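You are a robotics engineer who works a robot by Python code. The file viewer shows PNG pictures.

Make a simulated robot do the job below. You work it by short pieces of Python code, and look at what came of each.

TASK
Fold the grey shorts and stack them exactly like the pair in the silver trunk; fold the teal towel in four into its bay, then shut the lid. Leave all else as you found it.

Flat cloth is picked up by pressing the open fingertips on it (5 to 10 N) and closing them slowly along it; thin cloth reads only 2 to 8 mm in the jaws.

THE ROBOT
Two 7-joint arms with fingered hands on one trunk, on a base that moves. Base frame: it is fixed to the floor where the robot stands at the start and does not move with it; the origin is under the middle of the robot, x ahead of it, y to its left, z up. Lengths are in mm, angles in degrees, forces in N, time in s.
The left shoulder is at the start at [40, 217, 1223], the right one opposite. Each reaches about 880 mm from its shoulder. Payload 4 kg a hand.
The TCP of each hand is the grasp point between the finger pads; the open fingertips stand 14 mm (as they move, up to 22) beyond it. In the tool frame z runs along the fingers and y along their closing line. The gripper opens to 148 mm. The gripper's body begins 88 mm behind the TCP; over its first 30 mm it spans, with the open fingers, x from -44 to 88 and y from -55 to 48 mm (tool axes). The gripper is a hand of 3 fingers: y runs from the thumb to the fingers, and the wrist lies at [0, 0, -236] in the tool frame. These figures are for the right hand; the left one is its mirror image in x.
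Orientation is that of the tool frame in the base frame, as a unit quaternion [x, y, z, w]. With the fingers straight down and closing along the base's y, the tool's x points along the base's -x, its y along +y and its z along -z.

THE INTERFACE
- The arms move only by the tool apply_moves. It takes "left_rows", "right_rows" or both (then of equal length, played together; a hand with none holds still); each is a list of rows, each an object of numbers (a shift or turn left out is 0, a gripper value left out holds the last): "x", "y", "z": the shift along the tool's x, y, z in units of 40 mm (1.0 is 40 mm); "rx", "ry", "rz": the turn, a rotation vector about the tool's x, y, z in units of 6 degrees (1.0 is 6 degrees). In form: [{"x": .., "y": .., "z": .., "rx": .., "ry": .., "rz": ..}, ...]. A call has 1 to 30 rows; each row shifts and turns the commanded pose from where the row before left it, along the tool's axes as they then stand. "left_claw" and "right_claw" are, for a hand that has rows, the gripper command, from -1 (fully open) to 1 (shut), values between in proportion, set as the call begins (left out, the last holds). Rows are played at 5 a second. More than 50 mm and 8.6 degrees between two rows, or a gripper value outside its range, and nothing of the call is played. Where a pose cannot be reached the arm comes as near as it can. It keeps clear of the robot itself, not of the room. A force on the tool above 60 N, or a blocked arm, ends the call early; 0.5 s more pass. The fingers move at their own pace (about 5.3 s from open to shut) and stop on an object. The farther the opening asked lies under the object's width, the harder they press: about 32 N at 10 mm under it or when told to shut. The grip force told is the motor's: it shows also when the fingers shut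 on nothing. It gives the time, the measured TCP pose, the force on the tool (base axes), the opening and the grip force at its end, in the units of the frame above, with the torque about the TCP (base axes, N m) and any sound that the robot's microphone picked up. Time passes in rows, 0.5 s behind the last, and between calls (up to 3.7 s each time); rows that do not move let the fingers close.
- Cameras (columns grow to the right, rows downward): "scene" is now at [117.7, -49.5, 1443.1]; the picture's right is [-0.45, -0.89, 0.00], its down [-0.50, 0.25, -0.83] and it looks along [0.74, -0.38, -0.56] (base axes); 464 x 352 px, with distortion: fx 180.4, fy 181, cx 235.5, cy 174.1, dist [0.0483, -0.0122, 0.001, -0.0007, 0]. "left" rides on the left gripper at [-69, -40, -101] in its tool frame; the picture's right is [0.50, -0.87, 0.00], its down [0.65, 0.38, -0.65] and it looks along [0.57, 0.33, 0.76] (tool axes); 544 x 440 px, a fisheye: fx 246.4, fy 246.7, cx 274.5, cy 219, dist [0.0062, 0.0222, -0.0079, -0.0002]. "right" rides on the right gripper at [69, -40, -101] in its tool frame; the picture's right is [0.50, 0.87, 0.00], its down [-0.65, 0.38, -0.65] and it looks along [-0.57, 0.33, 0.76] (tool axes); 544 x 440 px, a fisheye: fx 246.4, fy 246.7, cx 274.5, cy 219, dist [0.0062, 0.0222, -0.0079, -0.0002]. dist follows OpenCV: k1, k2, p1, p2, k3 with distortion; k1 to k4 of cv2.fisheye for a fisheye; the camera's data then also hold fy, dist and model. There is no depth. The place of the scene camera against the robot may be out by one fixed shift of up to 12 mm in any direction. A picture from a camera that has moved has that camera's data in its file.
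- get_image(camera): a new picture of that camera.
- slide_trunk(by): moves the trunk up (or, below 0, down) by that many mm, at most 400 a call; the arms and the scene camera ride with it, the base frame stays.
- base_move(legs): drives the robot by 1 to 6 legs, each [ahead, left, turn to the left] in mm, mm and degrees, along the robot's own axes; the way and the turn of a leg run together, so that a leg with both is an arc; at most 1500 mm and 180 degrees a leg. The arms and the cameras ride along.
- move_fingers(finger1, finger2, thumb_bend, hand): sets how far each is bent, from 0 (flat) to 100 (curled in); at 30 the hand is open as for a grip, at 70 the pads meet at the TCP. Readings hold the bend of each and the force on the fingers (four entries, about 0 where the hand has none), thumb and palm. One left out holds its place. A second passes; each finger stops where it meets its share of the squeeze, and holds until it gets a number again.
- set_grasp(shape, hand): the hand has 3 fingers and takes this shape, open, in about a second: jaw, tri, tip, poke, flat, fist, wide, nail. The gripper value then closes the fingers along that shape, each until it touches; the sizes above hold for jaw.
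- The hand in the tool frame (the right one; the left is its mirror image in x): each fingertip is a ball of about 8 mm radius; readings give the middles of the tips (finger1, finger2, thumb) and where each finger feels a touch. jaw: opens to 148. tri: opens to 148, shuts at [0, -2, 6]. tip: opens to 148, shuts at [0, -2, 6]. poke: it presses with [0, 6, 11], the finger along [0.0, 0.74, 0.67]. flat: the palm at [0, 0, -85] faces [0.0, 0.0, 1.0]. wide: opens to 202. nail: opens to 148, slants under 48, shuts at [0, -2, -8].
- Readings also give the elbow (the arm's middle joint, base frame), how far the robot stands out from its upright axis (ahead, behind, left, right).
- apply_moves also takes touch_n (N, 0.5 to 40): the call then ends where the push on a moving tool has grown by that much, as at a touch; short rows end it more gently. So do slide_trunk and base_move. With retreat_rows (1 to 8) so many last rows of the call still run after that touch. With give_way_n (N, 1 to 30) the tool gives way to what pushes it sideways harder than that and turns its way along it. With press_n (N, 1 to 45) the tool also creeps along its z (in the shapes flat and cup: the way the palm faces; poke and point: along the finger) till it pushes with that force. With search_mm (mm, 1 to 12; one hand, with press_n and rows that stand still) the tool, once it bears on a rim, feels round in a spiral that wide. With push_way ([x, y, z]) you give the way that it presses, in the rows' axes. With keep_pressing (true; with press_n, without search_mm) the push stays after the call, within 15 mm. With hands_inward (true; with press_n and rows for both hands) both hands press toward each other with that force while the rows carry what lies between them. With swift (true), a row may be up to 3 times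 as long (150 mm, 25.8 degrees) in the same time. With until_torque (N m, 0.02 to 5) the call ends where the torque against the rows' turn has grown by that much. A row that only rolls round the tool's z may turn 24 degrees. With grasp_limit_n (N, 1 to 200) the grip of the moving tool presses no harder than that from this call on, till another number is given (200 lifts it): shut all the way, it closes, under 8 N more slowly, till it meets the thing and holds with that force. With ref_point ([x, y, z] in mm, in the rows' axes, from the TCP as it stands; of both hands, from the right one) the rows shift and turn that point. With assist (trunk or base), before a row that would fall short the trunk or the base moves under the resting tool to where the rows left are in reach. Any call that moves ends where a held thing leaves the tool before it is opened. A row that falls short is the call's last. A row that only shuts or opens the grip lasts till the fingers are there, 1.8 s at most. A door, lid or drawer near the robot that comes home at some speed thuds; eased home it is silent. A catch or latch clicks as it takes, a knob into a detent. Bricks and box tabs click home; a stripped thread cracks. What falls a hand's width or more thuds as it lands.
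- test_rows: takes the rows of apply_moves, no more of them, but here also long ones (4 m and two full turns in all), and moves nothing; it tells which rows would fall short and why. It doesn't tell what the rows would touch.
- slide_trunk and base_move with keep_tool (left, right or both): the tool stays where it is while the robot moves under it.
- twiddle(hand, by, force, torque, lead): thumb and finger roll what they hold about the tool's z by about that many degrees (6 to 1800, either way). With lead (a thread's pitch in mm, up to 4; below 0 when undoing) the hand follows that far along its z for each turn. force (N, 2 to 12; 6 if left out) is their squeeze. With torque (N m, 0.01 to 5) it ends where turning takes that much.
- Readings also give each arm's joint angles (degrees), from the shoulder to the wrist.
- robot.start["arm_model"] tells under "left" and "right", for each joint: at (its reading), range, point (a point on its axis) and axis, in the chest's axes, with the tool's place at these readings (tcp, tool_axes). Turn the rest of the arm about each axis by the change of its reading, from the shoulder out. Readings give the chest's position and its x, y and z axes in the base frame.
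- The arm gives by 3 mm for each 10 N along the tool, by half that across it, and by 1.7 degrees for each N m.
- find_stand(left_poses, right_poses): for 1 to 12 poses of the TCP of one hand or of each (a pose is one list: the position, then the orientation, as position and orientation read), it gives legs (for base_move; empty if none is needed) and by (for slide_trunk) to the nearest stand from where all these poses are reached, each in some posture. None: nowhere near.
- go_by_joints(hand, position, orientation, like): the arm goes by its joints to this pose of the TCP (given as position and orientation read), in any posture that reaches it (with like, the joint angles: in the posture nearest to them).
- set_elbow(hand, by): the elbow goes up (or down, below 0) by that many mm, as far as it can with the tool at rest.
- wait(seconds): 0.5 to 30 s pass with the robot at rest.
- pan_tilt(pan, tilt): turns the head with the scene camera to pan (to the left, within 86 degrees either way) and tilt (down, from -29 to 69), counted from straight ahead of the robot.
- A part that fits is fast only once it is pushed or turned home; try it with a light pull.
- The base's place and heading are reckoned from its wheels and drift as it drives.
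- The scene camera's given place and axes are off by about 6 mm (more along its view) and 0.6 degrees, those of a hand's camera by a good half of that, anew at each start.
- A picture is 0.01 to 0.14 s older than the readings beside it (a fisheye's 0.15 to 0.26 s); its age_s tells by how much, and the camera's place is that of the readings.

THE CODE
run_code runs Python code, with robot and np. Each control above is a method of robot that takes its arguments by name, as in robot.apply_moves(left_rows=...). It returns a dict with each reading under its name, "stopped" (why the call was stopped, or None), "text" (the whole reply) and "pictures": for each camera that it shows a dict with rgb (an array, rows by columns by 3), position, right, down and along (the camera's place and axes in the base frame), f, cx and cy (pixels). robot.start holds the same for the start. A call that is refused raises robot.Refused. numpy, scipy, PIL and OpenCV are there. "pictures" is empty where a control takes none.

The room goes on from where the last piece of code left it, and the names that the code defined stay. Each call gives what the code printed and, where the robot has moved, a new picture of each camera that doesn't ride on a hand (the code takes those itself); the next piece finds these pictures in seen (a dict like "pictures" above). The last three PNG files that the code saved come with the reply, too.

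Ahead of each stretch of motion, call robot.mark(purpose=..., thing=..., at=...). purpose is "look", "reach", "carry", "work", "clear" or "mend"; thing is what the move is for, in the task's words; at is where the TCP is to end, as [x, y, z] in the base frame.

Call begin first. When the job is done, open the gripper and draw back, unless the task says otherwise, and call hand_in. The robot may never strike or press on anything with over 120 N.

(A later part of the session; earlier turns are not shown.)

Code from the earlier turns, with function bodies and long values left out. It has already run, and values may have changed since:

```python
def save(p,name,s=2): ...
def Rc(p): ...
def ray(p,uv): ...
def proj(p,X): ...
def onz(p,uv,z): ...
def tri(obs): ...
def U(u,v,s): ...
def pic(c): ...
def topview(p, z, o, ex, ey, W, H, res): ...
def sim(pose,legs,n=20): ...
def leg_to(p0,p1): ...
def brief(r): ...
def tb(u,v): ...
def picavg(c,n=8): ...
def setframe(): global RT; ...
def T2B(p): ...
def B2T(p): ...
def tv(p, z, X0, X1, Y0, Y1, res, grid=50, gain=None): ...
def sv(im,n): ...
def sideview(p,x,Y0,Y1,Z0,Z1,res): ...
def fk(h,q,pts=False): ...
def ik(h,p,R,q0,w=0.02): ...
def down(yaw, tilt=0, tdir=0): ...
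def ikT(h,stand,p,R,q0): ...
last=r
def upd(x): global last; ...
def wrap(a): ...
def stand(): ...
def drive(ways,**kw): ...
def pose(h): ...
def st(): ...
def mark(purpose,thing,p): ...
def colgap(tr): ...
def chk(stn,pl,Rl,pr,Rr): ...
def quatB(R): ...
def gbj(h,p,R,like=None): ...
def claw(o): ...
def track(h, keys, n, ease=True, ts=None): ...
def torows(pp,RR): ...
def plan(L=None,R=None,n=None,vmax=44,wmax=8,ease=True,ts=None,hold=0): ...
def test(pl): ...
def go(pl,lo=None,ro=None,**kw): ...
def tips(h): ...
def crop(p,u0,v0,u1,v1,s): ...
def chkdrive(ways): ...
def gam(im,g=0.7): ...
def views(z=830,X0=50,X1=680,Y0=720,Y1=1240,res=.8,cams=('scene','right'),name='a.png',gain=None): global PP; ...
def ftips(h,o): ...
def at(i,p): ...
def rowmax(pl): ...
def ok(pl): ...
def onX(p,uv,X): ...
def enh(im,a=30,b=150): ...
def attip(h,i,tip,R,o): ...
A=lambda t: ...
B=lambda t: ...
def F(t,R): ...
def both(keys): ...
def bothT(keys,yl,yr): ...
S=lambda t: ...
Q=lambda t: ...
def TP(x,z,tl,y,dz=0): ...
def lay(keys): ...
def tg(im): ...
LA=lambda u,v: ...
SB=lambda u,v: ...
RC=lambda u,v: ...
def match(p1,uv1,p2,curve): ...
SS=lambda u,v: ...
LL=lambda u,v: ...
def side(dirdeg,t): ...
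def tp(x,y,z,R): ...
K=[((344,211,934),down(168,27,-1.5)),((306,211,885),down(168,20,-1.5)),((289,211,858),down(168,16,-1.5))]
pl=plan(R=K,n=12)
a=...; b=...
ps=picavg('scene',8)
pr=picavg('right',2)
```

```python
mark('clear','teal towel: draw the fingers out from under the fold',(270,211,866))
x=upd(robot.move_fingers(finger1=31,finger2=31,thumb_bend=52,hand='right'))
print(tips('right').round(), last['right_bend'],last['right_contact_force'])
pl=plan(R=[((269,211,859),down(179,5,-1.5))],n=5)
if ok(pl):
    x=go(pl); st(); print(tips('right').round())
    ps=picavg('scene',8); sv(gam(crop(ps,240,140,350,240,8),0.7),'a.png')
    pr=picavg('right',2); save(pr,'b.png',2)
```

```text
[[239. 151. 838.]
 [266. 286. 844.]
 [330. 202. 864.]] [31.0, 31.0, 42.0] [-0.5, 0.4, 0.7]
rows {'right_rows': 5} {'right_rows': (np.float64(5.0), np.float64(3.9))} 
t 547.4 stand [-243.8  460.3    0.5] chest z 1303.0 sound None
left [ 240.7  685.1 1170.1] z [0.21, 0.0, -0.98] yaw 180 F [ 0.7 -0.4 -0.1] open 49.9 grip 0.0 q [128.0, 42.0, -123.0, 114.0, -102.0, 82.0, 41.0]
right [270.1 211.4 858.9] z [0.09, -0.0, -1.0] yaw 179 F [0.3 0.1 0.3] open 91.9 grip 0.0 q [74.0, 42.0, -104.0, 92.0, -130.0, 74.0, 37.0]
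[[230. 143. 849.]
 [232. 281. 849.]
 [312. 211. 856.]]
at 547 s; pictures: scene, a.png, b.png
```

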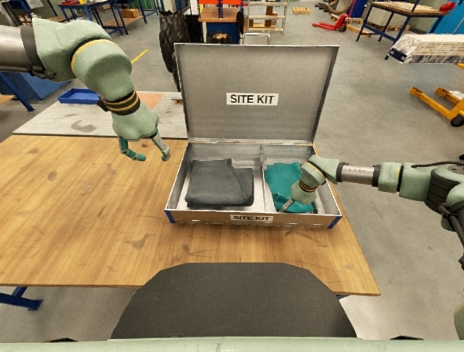

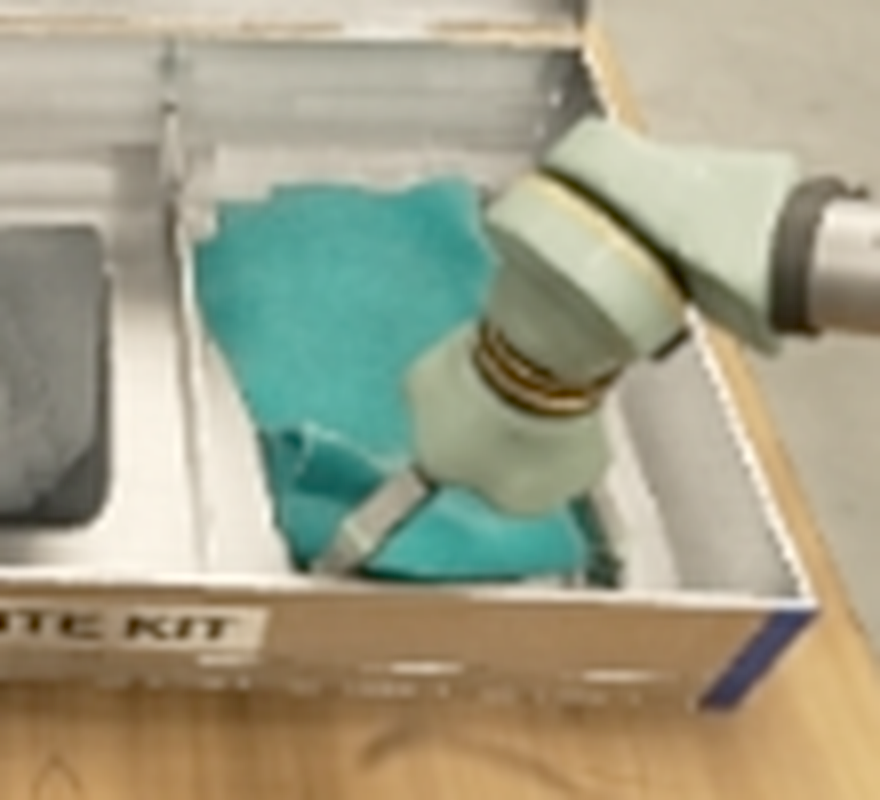

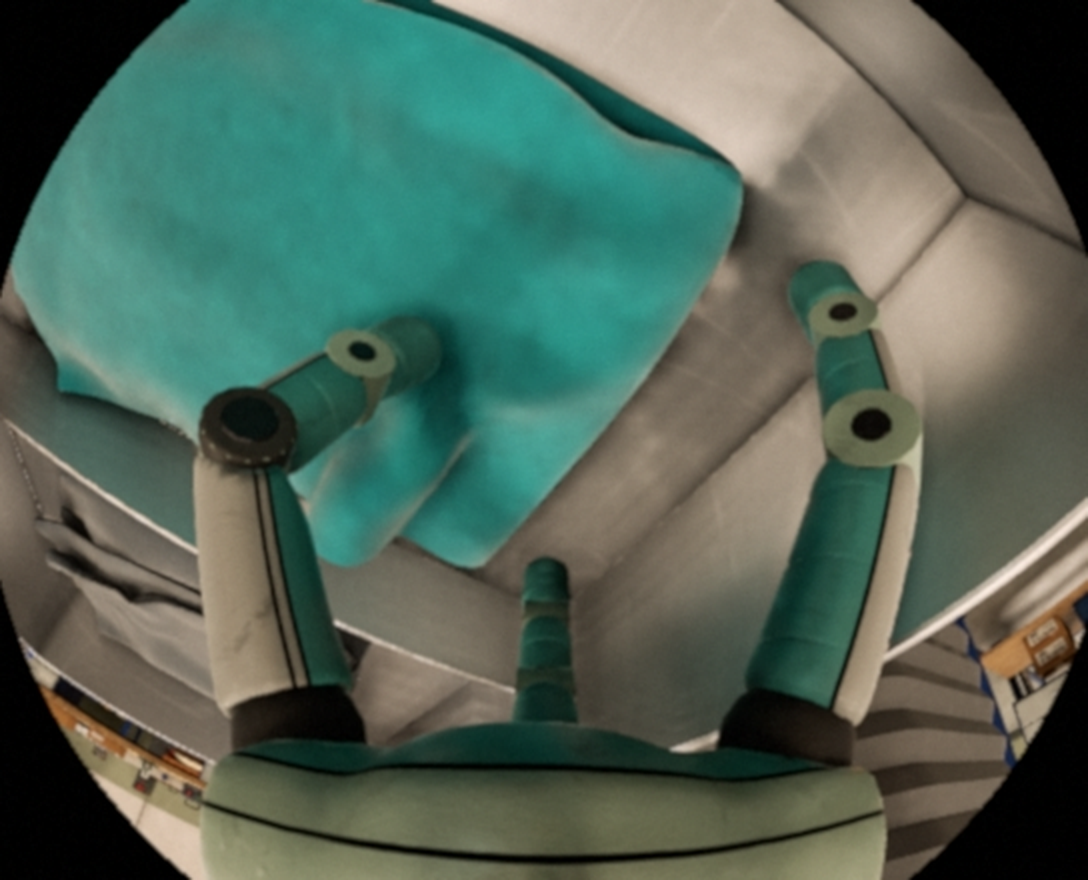

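```python
ps=picavg('scene',16); pr=picavg('right',6); pl_=picavg('left',6)
a=tv(ps,838,200,600,60,380,0.5); b=tv(pr,838,200,600,60,380,0.5)
sv(np.hstack([enh(a,10,190),enh(b,10,190)]),'c.png')
sv(enh(crop(ps,255,150,325,220,13),10,190),'a.png')
sv(gam(crop(pl_,280,150,480,330,5),0.7),'b.png')
```

```text
at 547 s; pictures: c.png, a.png, b.png
```

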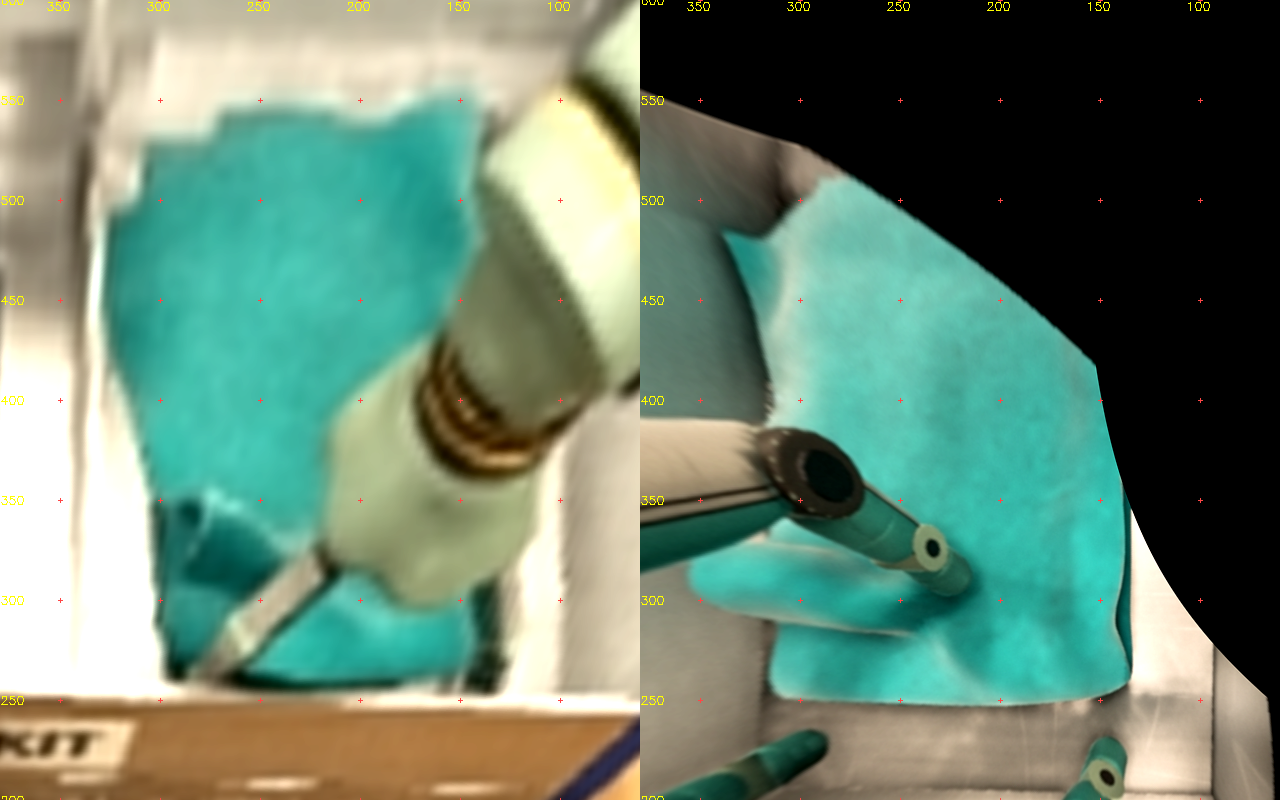

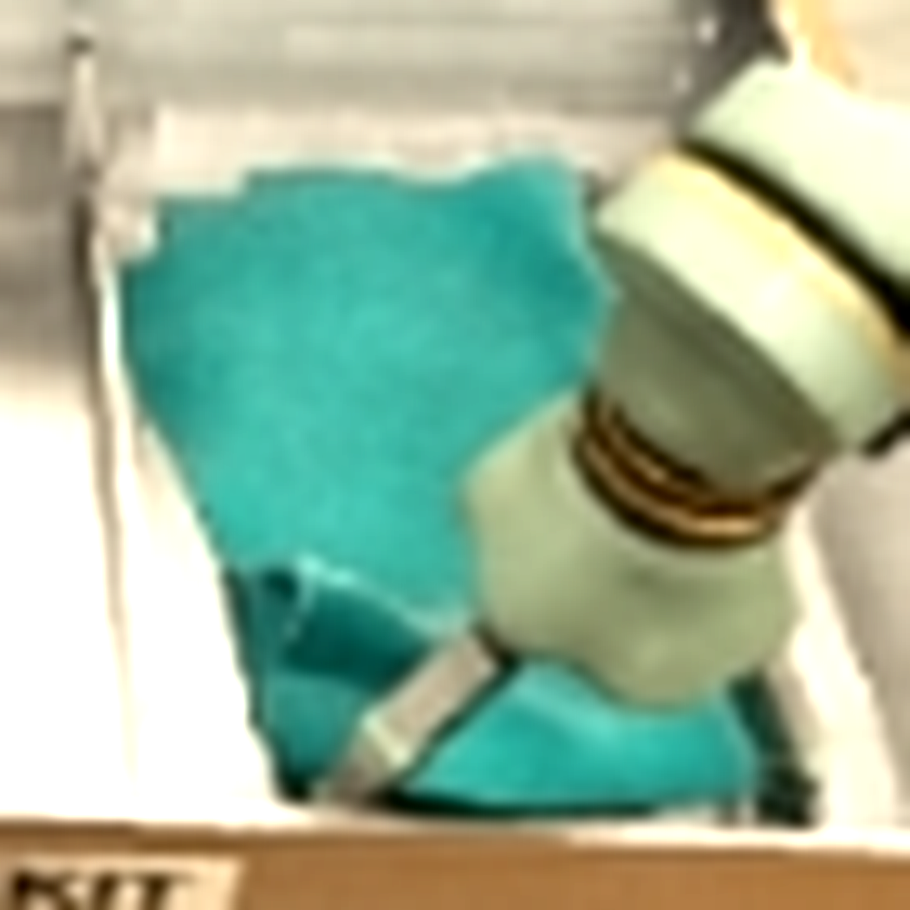

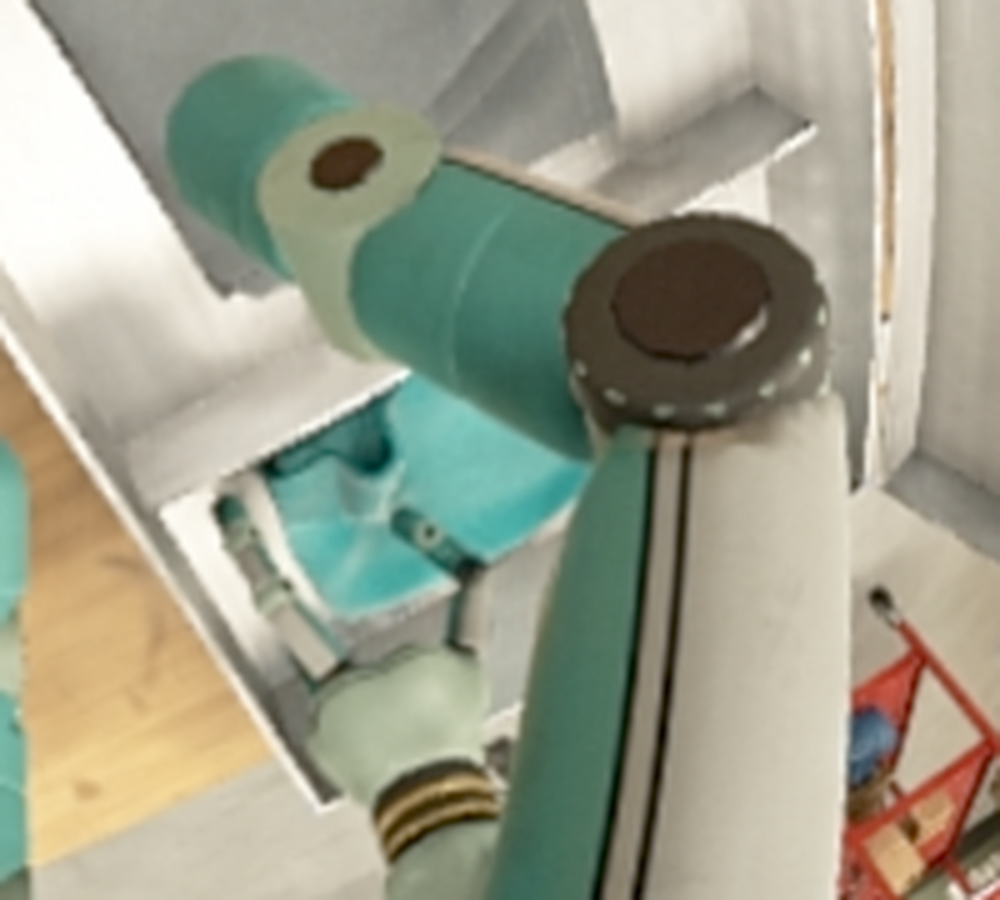

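```python
mark('reach','teal towel: far corner of the top layer, to smooth the ruck out',(420,240,965))
pl=plan(R=[((272,211,905),down(179,6,-1.5)),((330,222,955),down(179,14,0)),((415,238,970),down(180,22,5))],n=12)
if ok(pl):
    x=go(pl,ro=60); st(); print(tips('right').round())
    ps=picavg('scene',8); sv(gam(crop(ps,240,140,350,240,8),0.7),'a.png')
    pr=picavg('right',4); save(pr,'b.png',2)
    b=tv(pr,836,200,600,60,380,0.4); sv(enh(b,10,190),'c.png')
```

```text
rows {'right_rows': 12} {'right_rows': (np.float64(25.7), np.float64(2.3))} 
t 550.3 stand [-243.8  460.3    0.5] chest z 1302.7 sound None
left [ 240.8  685.3 1170. ] z [0.21, 0.0, -0.98] yaw 180 F [ 0.8 -0.4 -0.1] open 49.9 grip 0.0 q [128.0, 42.0, -123.0, 114.0, -102.0, 82.0, 41.0]
right [414.6 237.1 969.4] z [0.37, 0.03, -0.93] yaw 179 F [ 0.4 -0.1  1. ] open 59.7 grip 0.0 q [82.0, 35.0, -98.0, 79.0, -130.0, 71.0, 32.0]
[[399. 206. 956.]
 [399. 270. 957.]
 [453. 237. 978.]]
at 550 s; pictures: scene, a.png, b.png, c.png
```

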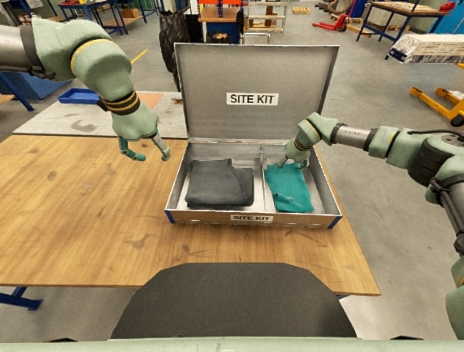

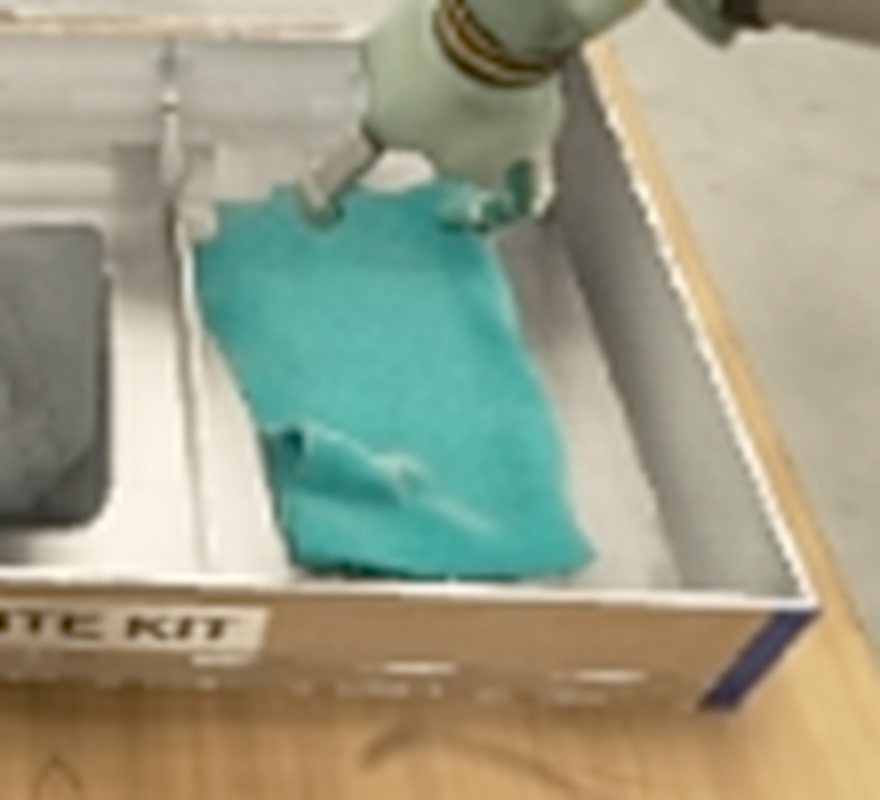

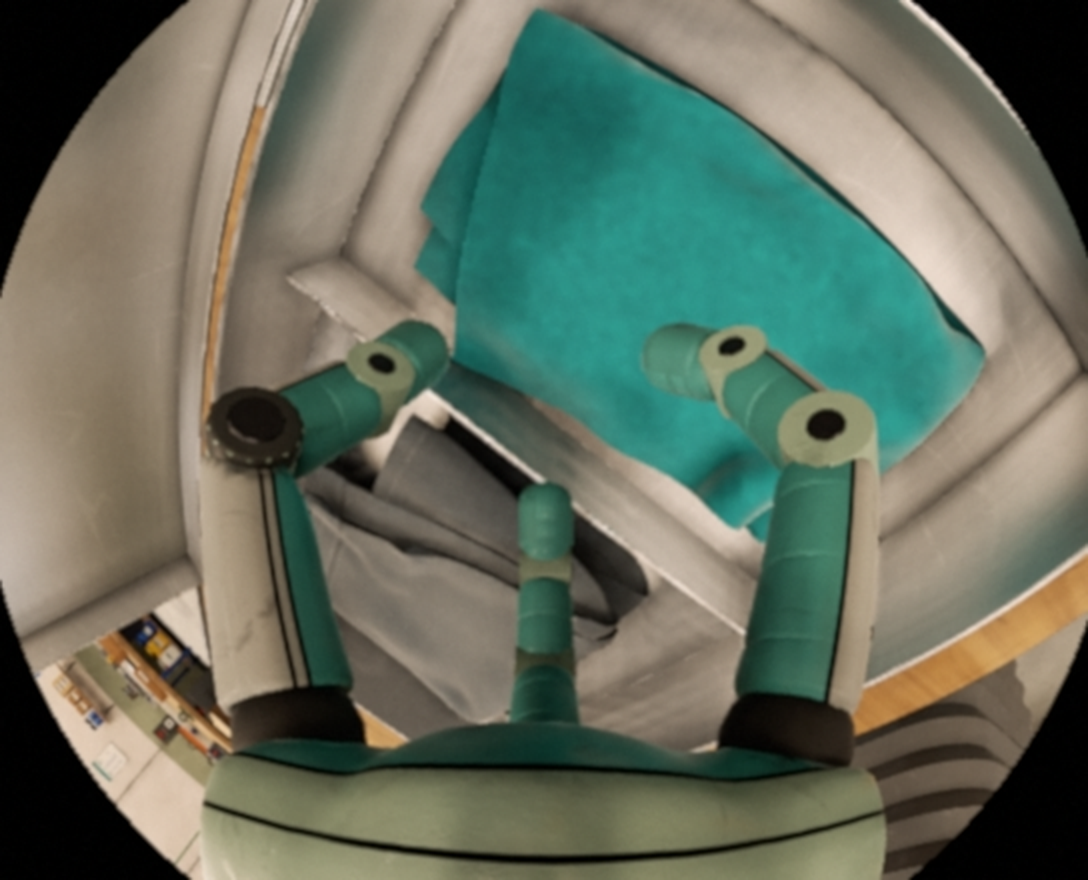

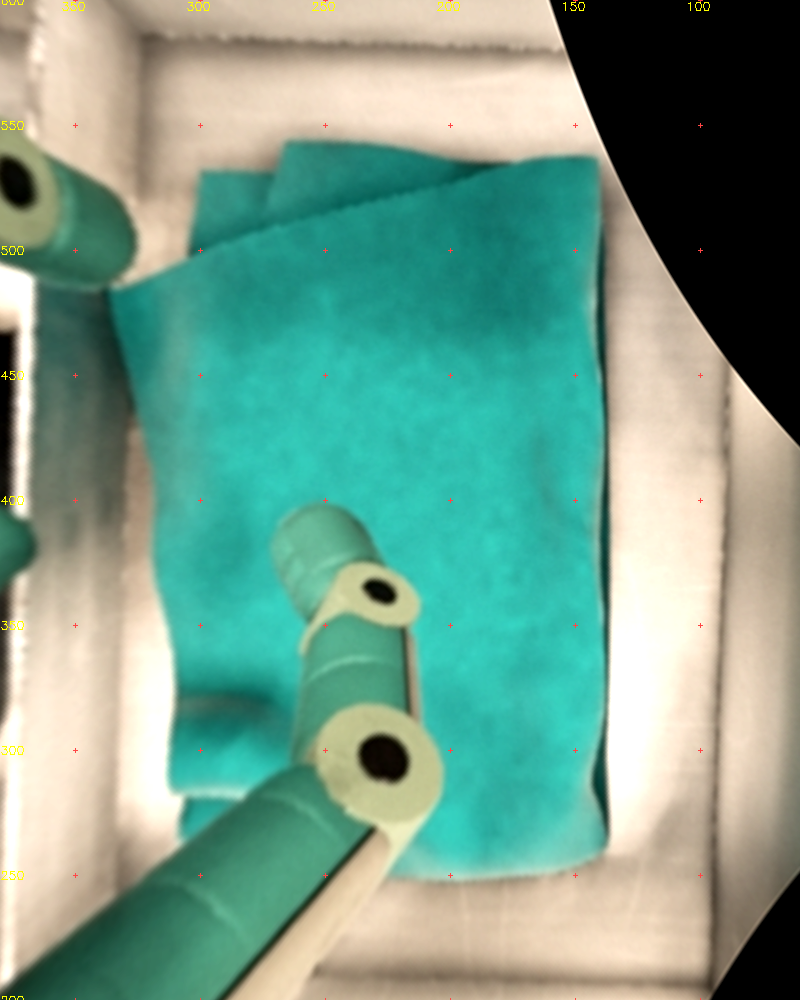

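```python
def hs(h,p,R,r=(8,8,8)):
    # sphere model of a hand: returns centres (T) and radii; first 3 are the tips
    m=1 if h=='right' else -1
    C=[];Rd=[]
    dirs=[np.array([m*.866,.5,0]),np.array([-m*.866,.5,0]),np.array([0,-1.,0])]
    for d,ri in zip(dirs,r): C.append(d*ri+[0,0,6]); Rd.append(8)
    for d,ri in zip(dirs,r):
        k=np.interp(ri,[8,82],[0,1])
        J=[(ri,6),(ri+22*(1-k)+2*k,-8*(1-k)-20*k),(57*(1-k)+72*k,-30*(1-k)-52*k),(40,-92)]
        for a,b,rad in ((J[0],J[1],9),(J[1],J[2],11),(J[2],J[3],12)):
            for s in (.5,1): C.append(d*(a[0]+s*(b[0]-a[0]))+[0,0,a[1]+s*(b[1]-a[1])]); Rd.append(rad)
    for z,rad in ((-118,50),(-145,44),(-180,38),(-236,58)): C.append([0,0,z]); Rd.append(rad)
    C.append([m*72,-42,-108]); Rd.append(24)
    C.append([m*50,-29,-135]); Rd.append(24)
    return np.array(p)+np.array(C,float)@R.T,np.array(Rd,float)
def wallgap(C,Rd):
    X,Y,Z=C.T
    def g(d,top): return np.where(Z>top,np.hypot(d,Z-top),np.abs(d))-Rd
    return min(g(X-(196+(Y-92)*.026),925).min(),g(Y-(93-(X-200)*.03),925).min(),g(Y-(335-(X-200)*.03),880).min(),g(X-584,925).min())
def gap(a,b): return (np.linalg.norm(a[0][:,None]-b[0][None],axis=2)-a[1][:,None]-b[1][None]).min()
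stn=(*stand(),last['chest position'][2])
qL=np.array(last['left_joint angles']); qR=np.array(last['right_joint angles'])
Lc=[];Rc=[]
for yaw in range(60,301,30):
    for tilt in (10,18,25):
        for td in (-120,-90,-60):
            R=down(yaw,tilt,td); p,_=tp(268,270,848,R); s=hs('left',p,R)
            w=wallgap(*s); fl=(s[0][3:,2]-s[1][3:]).min()-840
            if w>8 and fl>-1:
                q,e=ikT('left',stn,p,R,qL)[:2]
                if e<1 and q[3]>20: Lc.append((yaw,tilt,td,w,s,q))
for yaw in range(150,301,30):
    for tilt in (25,32,38):
        for td in (20,40,60,75):
            R=down(yaw,tilt,td); p,_=tp(425,270,848,R); s=hs('right',p,R); p1,_=tp(460,232,848,R); s1=hs('right',p1,R)
            w=min(wallgap(*s),wallgap(*s1)); fl=(s[0][3:,2]-s[1][3:]).min()-(s[0][:3,2].min()-8)
            if w>8 and fl>1:
                q,e=ikT('right',stn,p1,R,qR)[:2]
                if e<1 and q[3]>20: Rc.append((yaw,tilt,td,w,s,q,fl))
res=sorted([(-min(gap(a[4],b[4]),45)-min(a[3],20)*.5-min(b[3],20)*.5,i,j) for i,a in enumerate(Lc) for j,b in enumerate(Rc)])
print(len(Lc),len(Rc))
for c,i,j in res[:25]:
    a,b=Lc[i],Rc[j]; print(round(gap(a[4],b[4])),'L',a[:3],round(a[3]),a[5].round(),'R',b[:3],round(b[3]),round(b[6]),b[5].round())
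```

```text
0 5
at 550 s; pictures: none, as the robot has not moved
```

```python
print([(b[:3],round(b[3]),round(b[6]),b[5].round()) for b in Rc])
for Z in (1303,1180):
  stn=(*stand(),Z)
  for yaw in (60,90,120,180,240,270):
    for tilt,td in ((10,-90),(18,-90),(25,-90),(20,-60)):
        R=down(yaw,tilt,td); p,_=tp(272,265,848,R); s=hs('left',p,R)
        w=wallgap(*s); fl=(s[0][3:,2]-s[1][3:]).min()-(s[0][:3,2].min()-8)
        q,e=ikT('left',stn,p,R,qL)[:2]
        print(Z,yaw,tilt,td,round(w),round(fl),q.round(),round(e,1))
```

```text
[((210, 25, 20), 25, 2, array([  67.,   25.,  -91.,   47., -113.,   51.,  -18.])), ((210, 25, 40), 29, 2, array([  65.,   22.,  -80.,   33., -104.,   58.,  -41.])), ((210, 32, 20), 25, 1, array([  66.,   30.,  -94.,   55., -117.,   40.,   -7.])), ((210, 32, 40), 31, 1, array([  62.,   27.,  -76.,   41., -101.,   51.,  -39.])), ((240, 25, 40), 20, 2, array([  65.,   22.,  -81.,   33., -103.,   58.,  -71.]))]
1303 60 10 -90 3 4 [  65.  -21.  -91.   34. -126.   78.  -87.] 4.8
1303 60 18 -90 0 3 [  72.  -18. -113.   38.  -92.   60.  -83.] 0.1
1303 60 25 -90 -2 1 [  71.  -12. -109.   45.  -91.   53.  -82.] 0.0
1303 60 20 -60 1 2 [  77.  -16. -123.   55. -102.   47.  -56.] 0.0
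1303 90 10 -90 10 5 [  65.  -21.  -91.   34. -126.   78.  -57.] 4.8
1303 90 18 -90 10 4 [  72.  -18. -113.   38.  -92.   60.  -53.] 0.1
1303 90 25 -90 10 3 [  71.  -12. -109.   45.  -91.   53.  -52.] 0.0
1303 90 20 -60 6 2 [  77.  -16. -122.   55. -103.   47.  -26.] 0.0
1303 120 10 -90 1 4 [  65.  -21.  -91.   34. -126.   78.  -27.] 4.8
1303 120 18 -90 -2 3 [  72.  -18. -112.   38.  -93.   60.  -23.] 0.0
1303 120 25 -90 -4 1 [  70.  -12. -109.   45.  -92.   53.  -22.] 0.0
1303 120 20 -60 -2 4 [  76.  -15. -120.   55. -105.   49.    4.] 0.0
1303 180 10 -90 3 4 [  65.  -21.  -91.   34. -127.   78.   33.] 4.8
1303 180 18 -90 0 3 [  72.  -18. -112.   38.  -93.   60.   37.] 0.0
1303 180 25 -90 -2 1 [  70.  -12. -109.   45.  -92.   53.   38.] 0.0
1303 180 20 -60 1 2 [  74.  -14. -116.   55. -110.   52.   62.] 0.0
1303 240 10 -90 1 4 [  65.  -21.  -90.   34. -127.   78.   93.] 4.8
1303 240 18 -90 -2 3 [  71.  -18. -111.   38.  -94.   61.   97.] 0.0
1303 240 25 -90 -4 1 [  70.  -12. -108.   45.  -93.   54.   98.] 0.0
1303 240 20 -60 -13 4 [  71.  -13. -109.   55. -118.   57.  120.] 0.0
1303 270 10 -90 -6 4 [  65.  -21.  -90.   34. -127.   78.  123.] 4.8
1303 270 18 -90 -8 2 [  71.  -18. -111.   38.  -95.   61.  127.] 0.0
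1303 270 25 -90 -15 1 [  70.  -12. -108.   45.  -93.   54.  128.] 0.0
1303 270 20 -60 -8 2 [  69.  -13. -104.   55. -123.   60.  148.] 0.0
1180 60 10 -90 3 4 [  89.  -19. -113.   48.  -92.   75.  -78.] 0.0
1180 60 18 -90 0 3 [  87.  -12. -110.   57.  -92.   66.  -73.] 0.0
1180 60 25 -90 -2 1 [  85.   -7. -107.   63.  -91.   59.  -71.] 0.0
1180 60 20 -60 1 2 [  93.  -12. -117.   70. -100.   55.  -52.] 0.0
1180 90 10 -90 10 5 [  89.  -19. -113.   48.  -92.   75.  -48.] 0.0
1180 90 18 -90 10 4 [  87.  -12. -110.   57.  -92.   66.  -43.] 0.0
1180 90 25 -90 10 3 [  85.   -7. -107.   63.  -92.   59.  -41.] 0.0
1180 90 20 -60 6 2 [  92.  -12. -116.   70. -101.   55.  -22.] 0.0
1180 120 10 -90 1 4 [  88.  -19. -113.   48.  -92.   75.  -18.] 0.0
1180 120 18 -90 -2 3 [  87.  -12. -109.   57.  -92.   66.  -13.] 0.0
1180 120 25 -90 -4 1 [  85.   -7. -107.   63.  -92.   59.  -11.] 0.0
1180 120 20 -60 -2 4 [  91.  -11. -115.   70. -103.   57.    7.] 0.0
1180 180 10 -90 3 4 [  88.  -19. -112.   48.  -92.   75.   42.] 0.0
1180 180 18 -90 0 3 [  87.  -12. -109.   57.  -92.   66.   47.] 0.0
1180 180 25 -90 -2 1 [  85.   -7. -106.   63.  -92.   59.   49.] 0.0
1180 180 20 -60 1 2 [  89.  -11. -111.   70. -107.   60.   66.] 0.0
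1180 240 10 -90 1 4 [  88.  -19. -112.   48.  -93.   76.  102.] 0.0
1180 240 18 -90 -2 3 [  87.  -12. -108.   57.  -93.   67.  107.] 0.0
1180 240 25 -90 -4 1 [  85.   -7. -106.   63.  -93.   60.  109.] 0.0
1180 240 20 -60 -13 4 [  86.   -9. -105.   70. -115.   66.  124.] 0.0
1180 270 10 -90 -6 4 [  88.  -19. -111.   48.  -94.   76.  132.] 0.0
1180 270 18 -90 -8 2 [  86.  -12. -108.   57.  -94.   67.  137.] 0.0
1180 270 25 -90 -15 1 [  84.   -7. -105.   63.  -94.   61.  139.] 0.0
1180 270 20 -60 -8 2 [  83.   -9. -101.   70. -120.   70.  152.] 0.0
at 550 s; pictures: none, as the robot has not moved
```

```python
Rr=down(210,30,30)
def fmid(h): return tips(h)[:2].mean(0)
fo=np.array([0,5,6.])   # middle of the two finger tips in the tool frame when nearly shut
def FK(x,y,z,R): return (np.array([x,y,z],float)-R@fo,R)
pl=plan(R=[FK(432,256,915,down(203,28,25)),FK(440,264,857,Rr)],n=10)
if ok(pl):
    mark('reach','teal towel: top layer, to stroke the ruck out',FK(440,264,850,Rr)[0])
    x=go(pl,ro=4); st(); print(tips('right').round(1))
    ps=picavg('scene',8); sv(gam(crop(ps,240,140,350,240,8),0.7),'a.png')
    pr=picavg('right',4); save(pr,'b.png',2)
    b=tv(pr,838,200,600,60,380,0.4); sv(enh(b,10,190),'c.png')
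```

```text
rows {'right_rows': 10} {'right_rows': (np.float64(18.5), np.float64(4.5))} 
t 552.9 stand [-243.8  460.3    0.5] chest z 1302.7 sound None
left [ 240.6  685.2 1170.1] z [0.21, 0.0, -0.98] yaw 180 F [ 0.9 -0.5 -0.1] open 49.9 grip 0.1 q [128.0, 42.0, -123.0, 114.0, -102.0, 82.0, 41.0]
right [442.1 264.6 864.5] z [0.43, 0.25, -0.87] yaw 210 F [ 0.2 -0.6  1.5] open 5.8 grip 0.0 q [68.0, 30.0, -93.0, 61.0, -115.0, 45.0, -6.0]
[[444.5 256.6 856.5]
 [436.2 270.3 857.8]
 [452.3 270.5 864.7]]
Traceback (most recent call last):
  File "code174", line 11, in <module>
    b=tv(pr,838,200,600,60,380,0.4); sv(enh(b,10,190),'c.png')
  File "code10", line 12, in tv
    im=topview(p,z,o,-RT[:2,1],-RT[:2,0],W,H,res).copy()
       ~~~~~~~^^^^^^^^^^^^^^^^^^^^^^^^^^^^^^^^^^^
  File "code3", line 6, in topview
    q=proj(p,X.reshape(-1,3)).reshape(H,W,2).astype(np.float32)
      ~~~~^^^^^^^^^^^^^^^^^^^
  File "code2", line 27, in proj
    c=(X.reshape(-1,3)-p['position'])@Rc(p)
                                      ~~^^^
TypeError: 'list' object is not callable
at 553 s; pictures: scene, a.png, b.png
```

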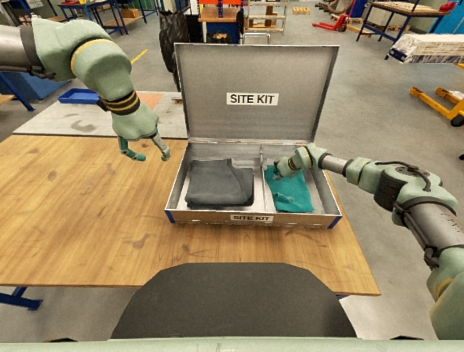

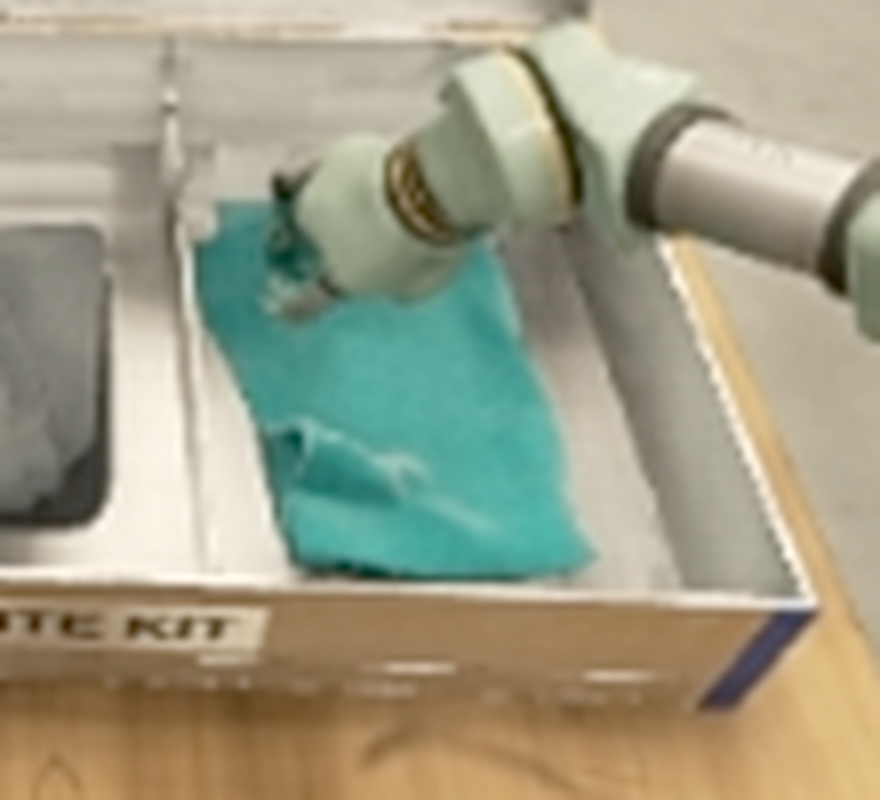

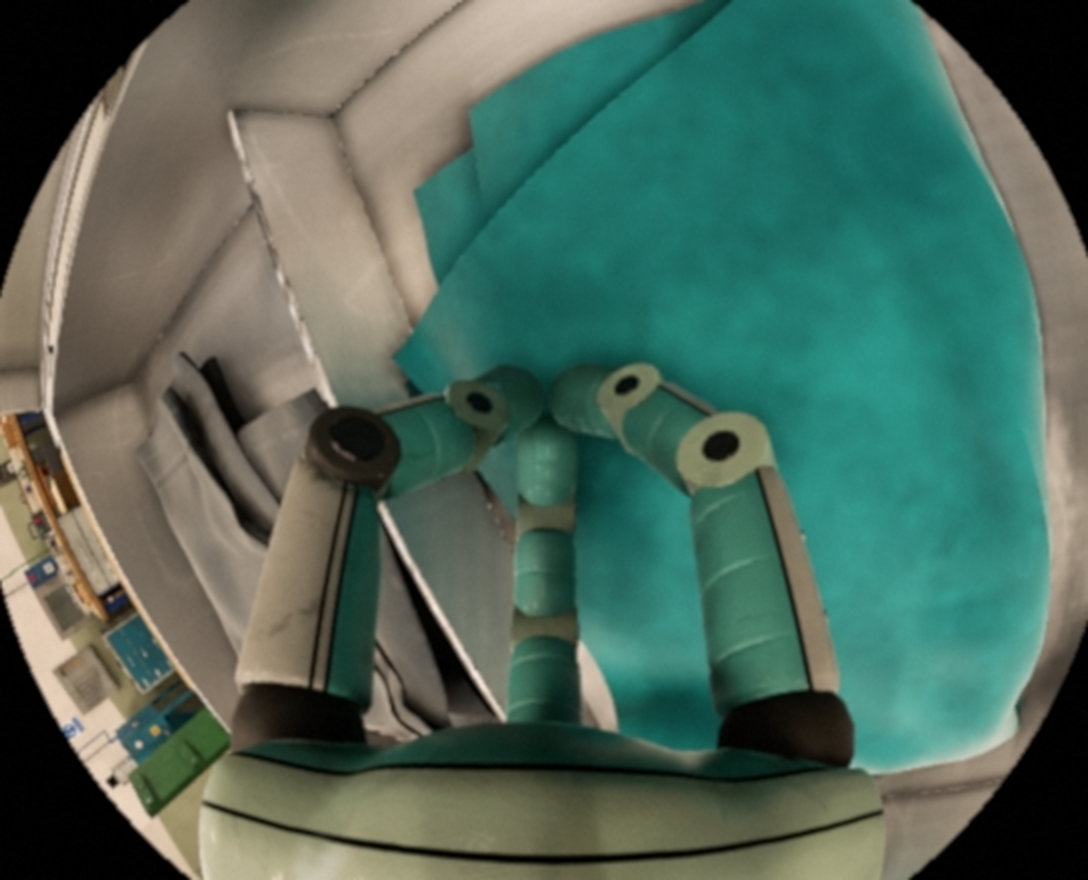

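```python
def Rc(p): return np.c_[p['right'],p['down'],p['along']]
b=tv(pr,838,200,600,60,380,0.4); sv(enh(b,10,190),'c.png')
```

```text
at 553 s; pictures: c.png
```

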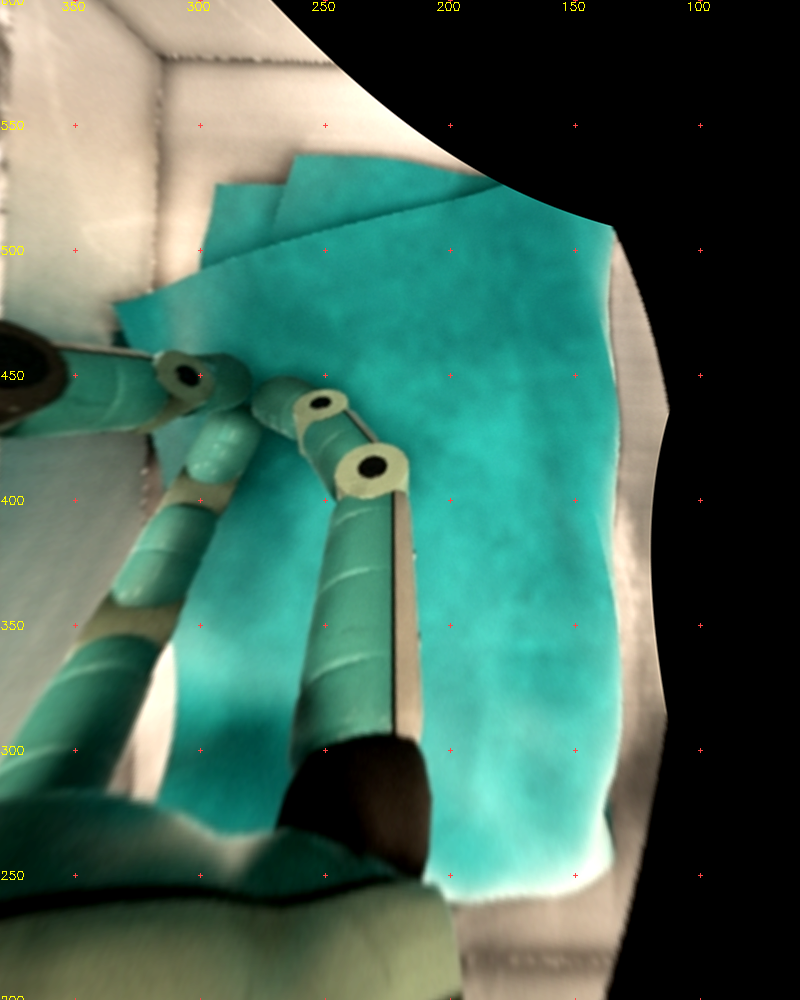

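```python
def K(p): return np.array([[p['f'],0,p['cx']],[0,p['fy'],p['cy']],[0,0,1.]])
p,R=pose('right')
pw=(R.T@[0,0,-1.]).tolist()
mark('work','teal towel: stroke the top layer straight',p+[23,-41,-6])
x=go({'right_rows':[{}]*4},press_n=2,push_way=pw); st(); print(tips('right').round(1),x.get('right_mean force'))
pr=picavg('right',4); save(pr,'b.png',2)
```

```text
t 554.0 stand [-243.8  460.3    0.5] chest z 1302.7 sound None
left [ 240.6  685.3 1170.1] z [0.21, 0.0, -0.98] yaw 180 F [ 0.9 -0.1 -0.2] open 49.9 grip 0.0 q [128.0, 42.0, -123.0, 114.0, -102.0, 82.0, 41.0]
right [441.6 264.4 863.9] z [0.43, 0.25, -0.87] yaw 210 F [ 0.5 -0.6  1.8] open 5.8 grip 0.0 q [68.0, 30.0, -93.0, 61.0, -115.0, 45.0, -6.0]
[[444.1 256.4 855.9]
 [435.8 270.1 857.2]
 [451.9 270.2 864.1]] [-0.15, 0.65, 1.51]
at 554 s; pictures: scene, b.png
```

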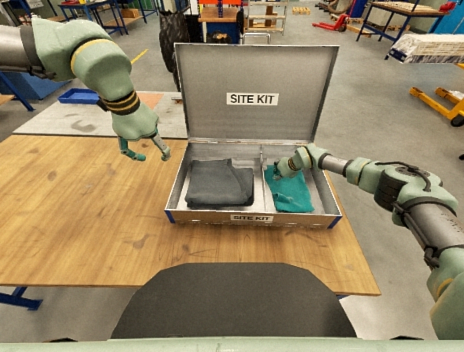

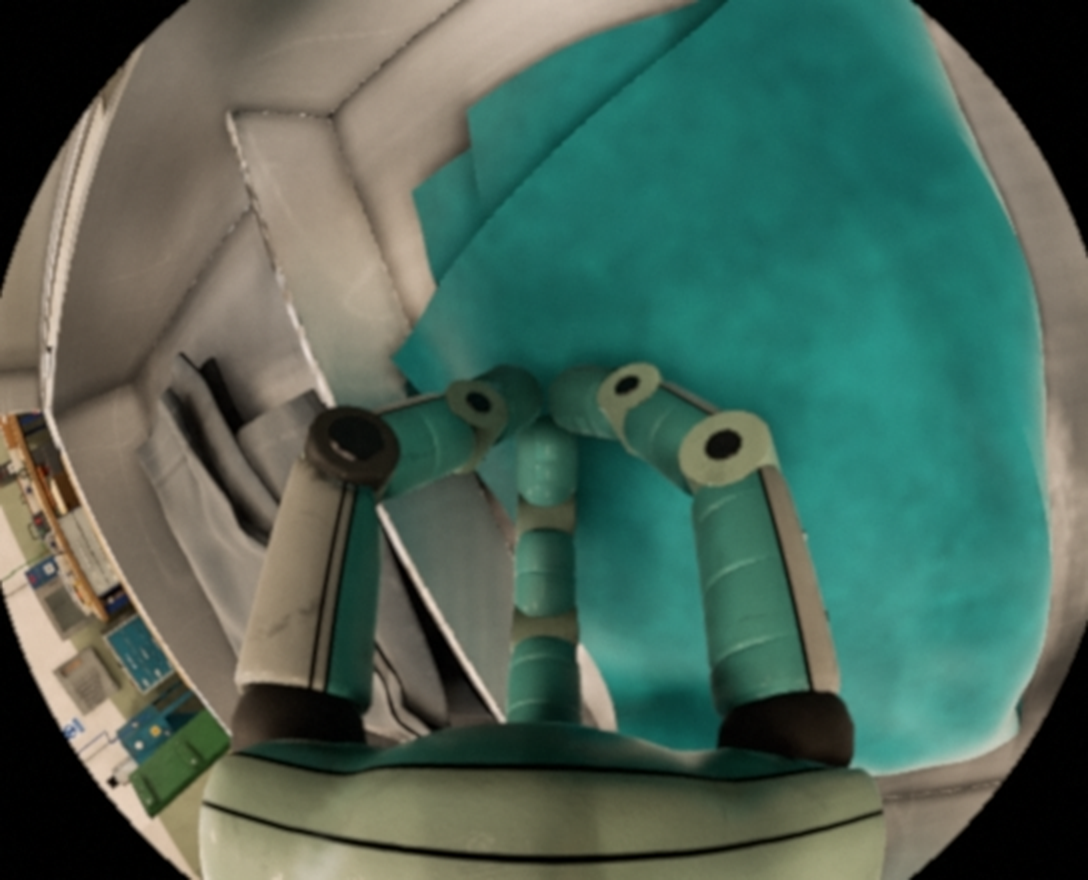

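```python
x=go({'right_rows':[{}]*8},press_n=3.3,push_way=pw); st(); print(tips('right').round(1),x.get('right_mean force'))
pr=picavg('right',4); save(pr,'b.png',2)
```

```text
t 555.8 stand [-243.8  460.3    0.5] chest z 1302.7 sound None
left [ 240.6  685.3 1170.1] z [0.21, 0.0, -0.98] yaw 180 F [ 0.8 -0.3 -0.2] open 49.9 grip 0.0 q [128.0, 42.0, -123.0, 114.0, -102.0, 82.0, 41.0]
right [441.7 264.6 861.9] z [0.43, 0.25, -0.87] yaw 210 F [ 0.8 -0.6  1.7] open 5.8 grip 0.1 q [68.0, 30.0, -93.0, 60.0, -115.0, 44.0, -6.0]
[[444.1 256.6 853.9]
 [435.8 270.3 855.2]
 [451.9 270.4 862.1]] [-0.2, 0.72, 1.62]
at 556 s; pictures: scene, b.png
```

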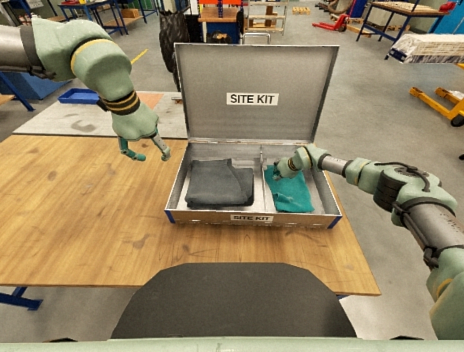

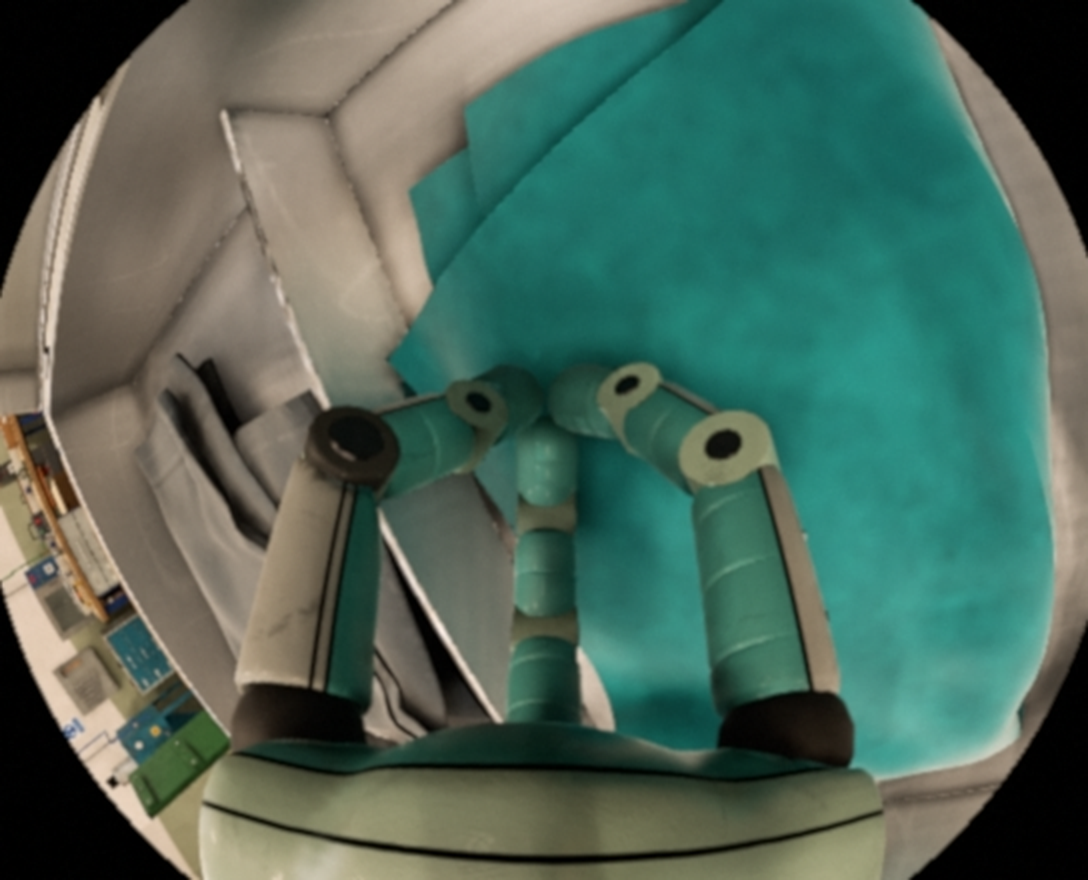

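```python
def shift(h,d,n=2,hold=2,rot=0):
    p,R=pose(h); v=R.T@np.array(d,float)/40/n; w=R.T@np.array([0,0,rot])/6/n
    return [dict(x=v[0],y=v[1],z=v[2],rx=w[0],ry=w[1],rz=w[2]) for i in range(n)]+[{} for i in range(hold)]
x=go({'right_rows':shift('right',(0,0,-3.5),2,3)}); st(); print(tips('right').round(1),x.get('right_mean force'),x['right_finger forces'])
pr=picavg('right',4); save(pr,'b.png',2)
```

```text
t 557.1 stand [-243.8  460.3    0.5] chest z 1302.8 sound None
left [ 240.6  685.4 1170.1] z [0.21, 0.0, -0.98] yaw 180 F [ 0.7 -0.6  0.1] open 49.9 grip 0.1 q [128.0, 42.0, -123.0, 114.0, -102.0, 82.0, 41.0]
right [441.7 264.5 858.2] z [0.43, 0.25, -0.87] yaw 210 F [-0.  -0.3  3.2] open 4.9 grip 0.1 q [67.0, 30.0, -93.0, 60.0, -115.0, 44.0, -7.0]
[[444.9 256.2 850.7]
 [436.6 270.8 850.8]
 [451.9 270.3 858.4]] [0.18, 0.47, 2.92] [0.0, 0.0, 0.1, 0.0, 0.0, 0.1]
at 557 s; pictures: scene, b.png
```

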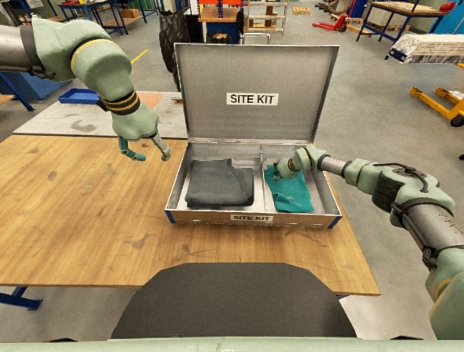

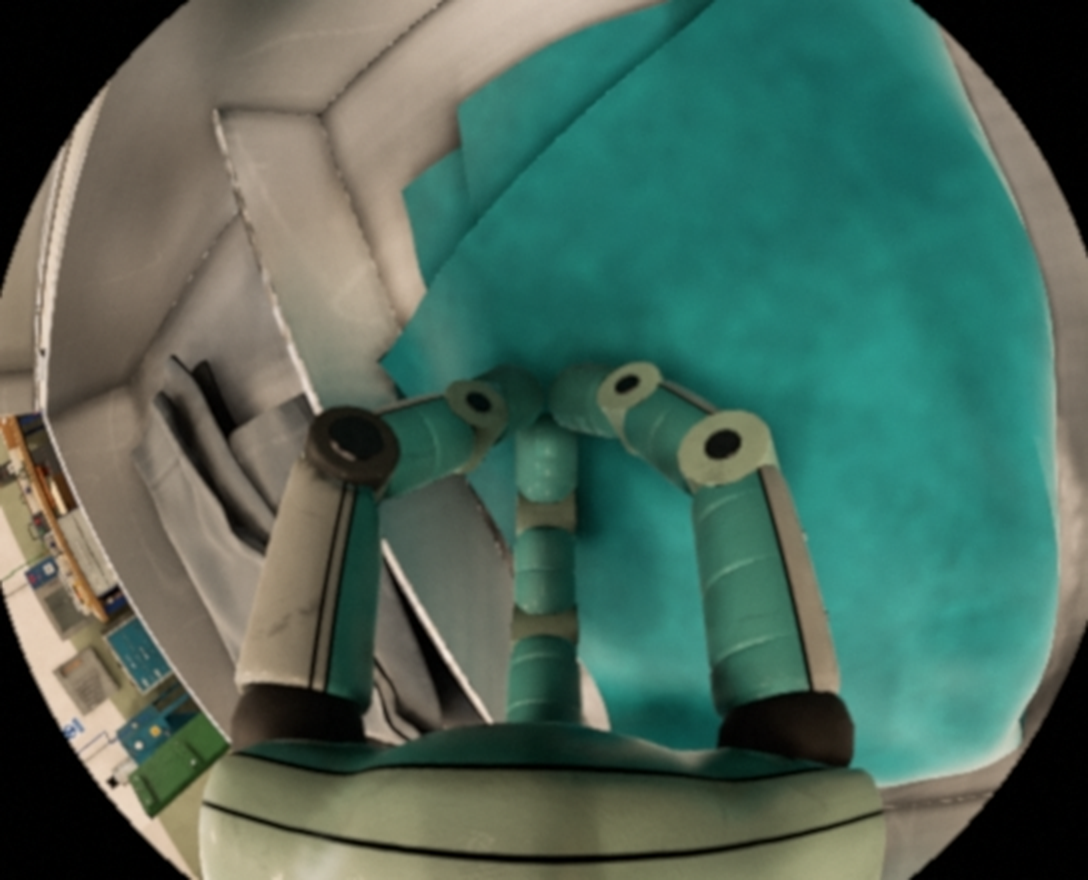

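```python
b0=tv(pr,838,400,600,150,380,0.4)
x=go({'right_rows':shift('right',(9.2,-11.8,0.2),4,2,rot=-3)}); st(); print(tips('right').round(1),x.get('right_mean force'))
pr=picavg('right',4); b1=tv(pr,838,400,600,150,380,0.4)
sv(np.hstack([enh(b0,10,190),enh(b1,10,190)]),'c.png')
ps=picavg('scene',8); sv(gam(crop(ps,240,140,350,240,8),0.7),'a.png')
```

```text
t 558.6 stand [-243.8  460.3    0.5] chest z 1302.7 sound None
left [ 240.5  685.4 1170.1] z [0.21, 0.0, -0.98] yaw 180 F [ 0.7 -0.3 -0.1] open 49.9 grip 0.0 q [128.0, 42.0, -123.0, 114.0, -102.0, 82.0, 41.0]
right [450.6 253.1 858.2] z [0.44, 0.23, -0.87] yaw 207 F [-0.2  0.   3. ] open 5.2 grip 0.1 q [67.0, 29.0, -92.0, 56.0, -114.0, 44.0, -7.0]
[[453.4 245.9 850.8]
 [445.8 260.6 850.5]
 [461.1 258.5 858.4]] [0.0, 0.09, 2.97]
at 559 s; pictures: scene, c.png, a.png
```

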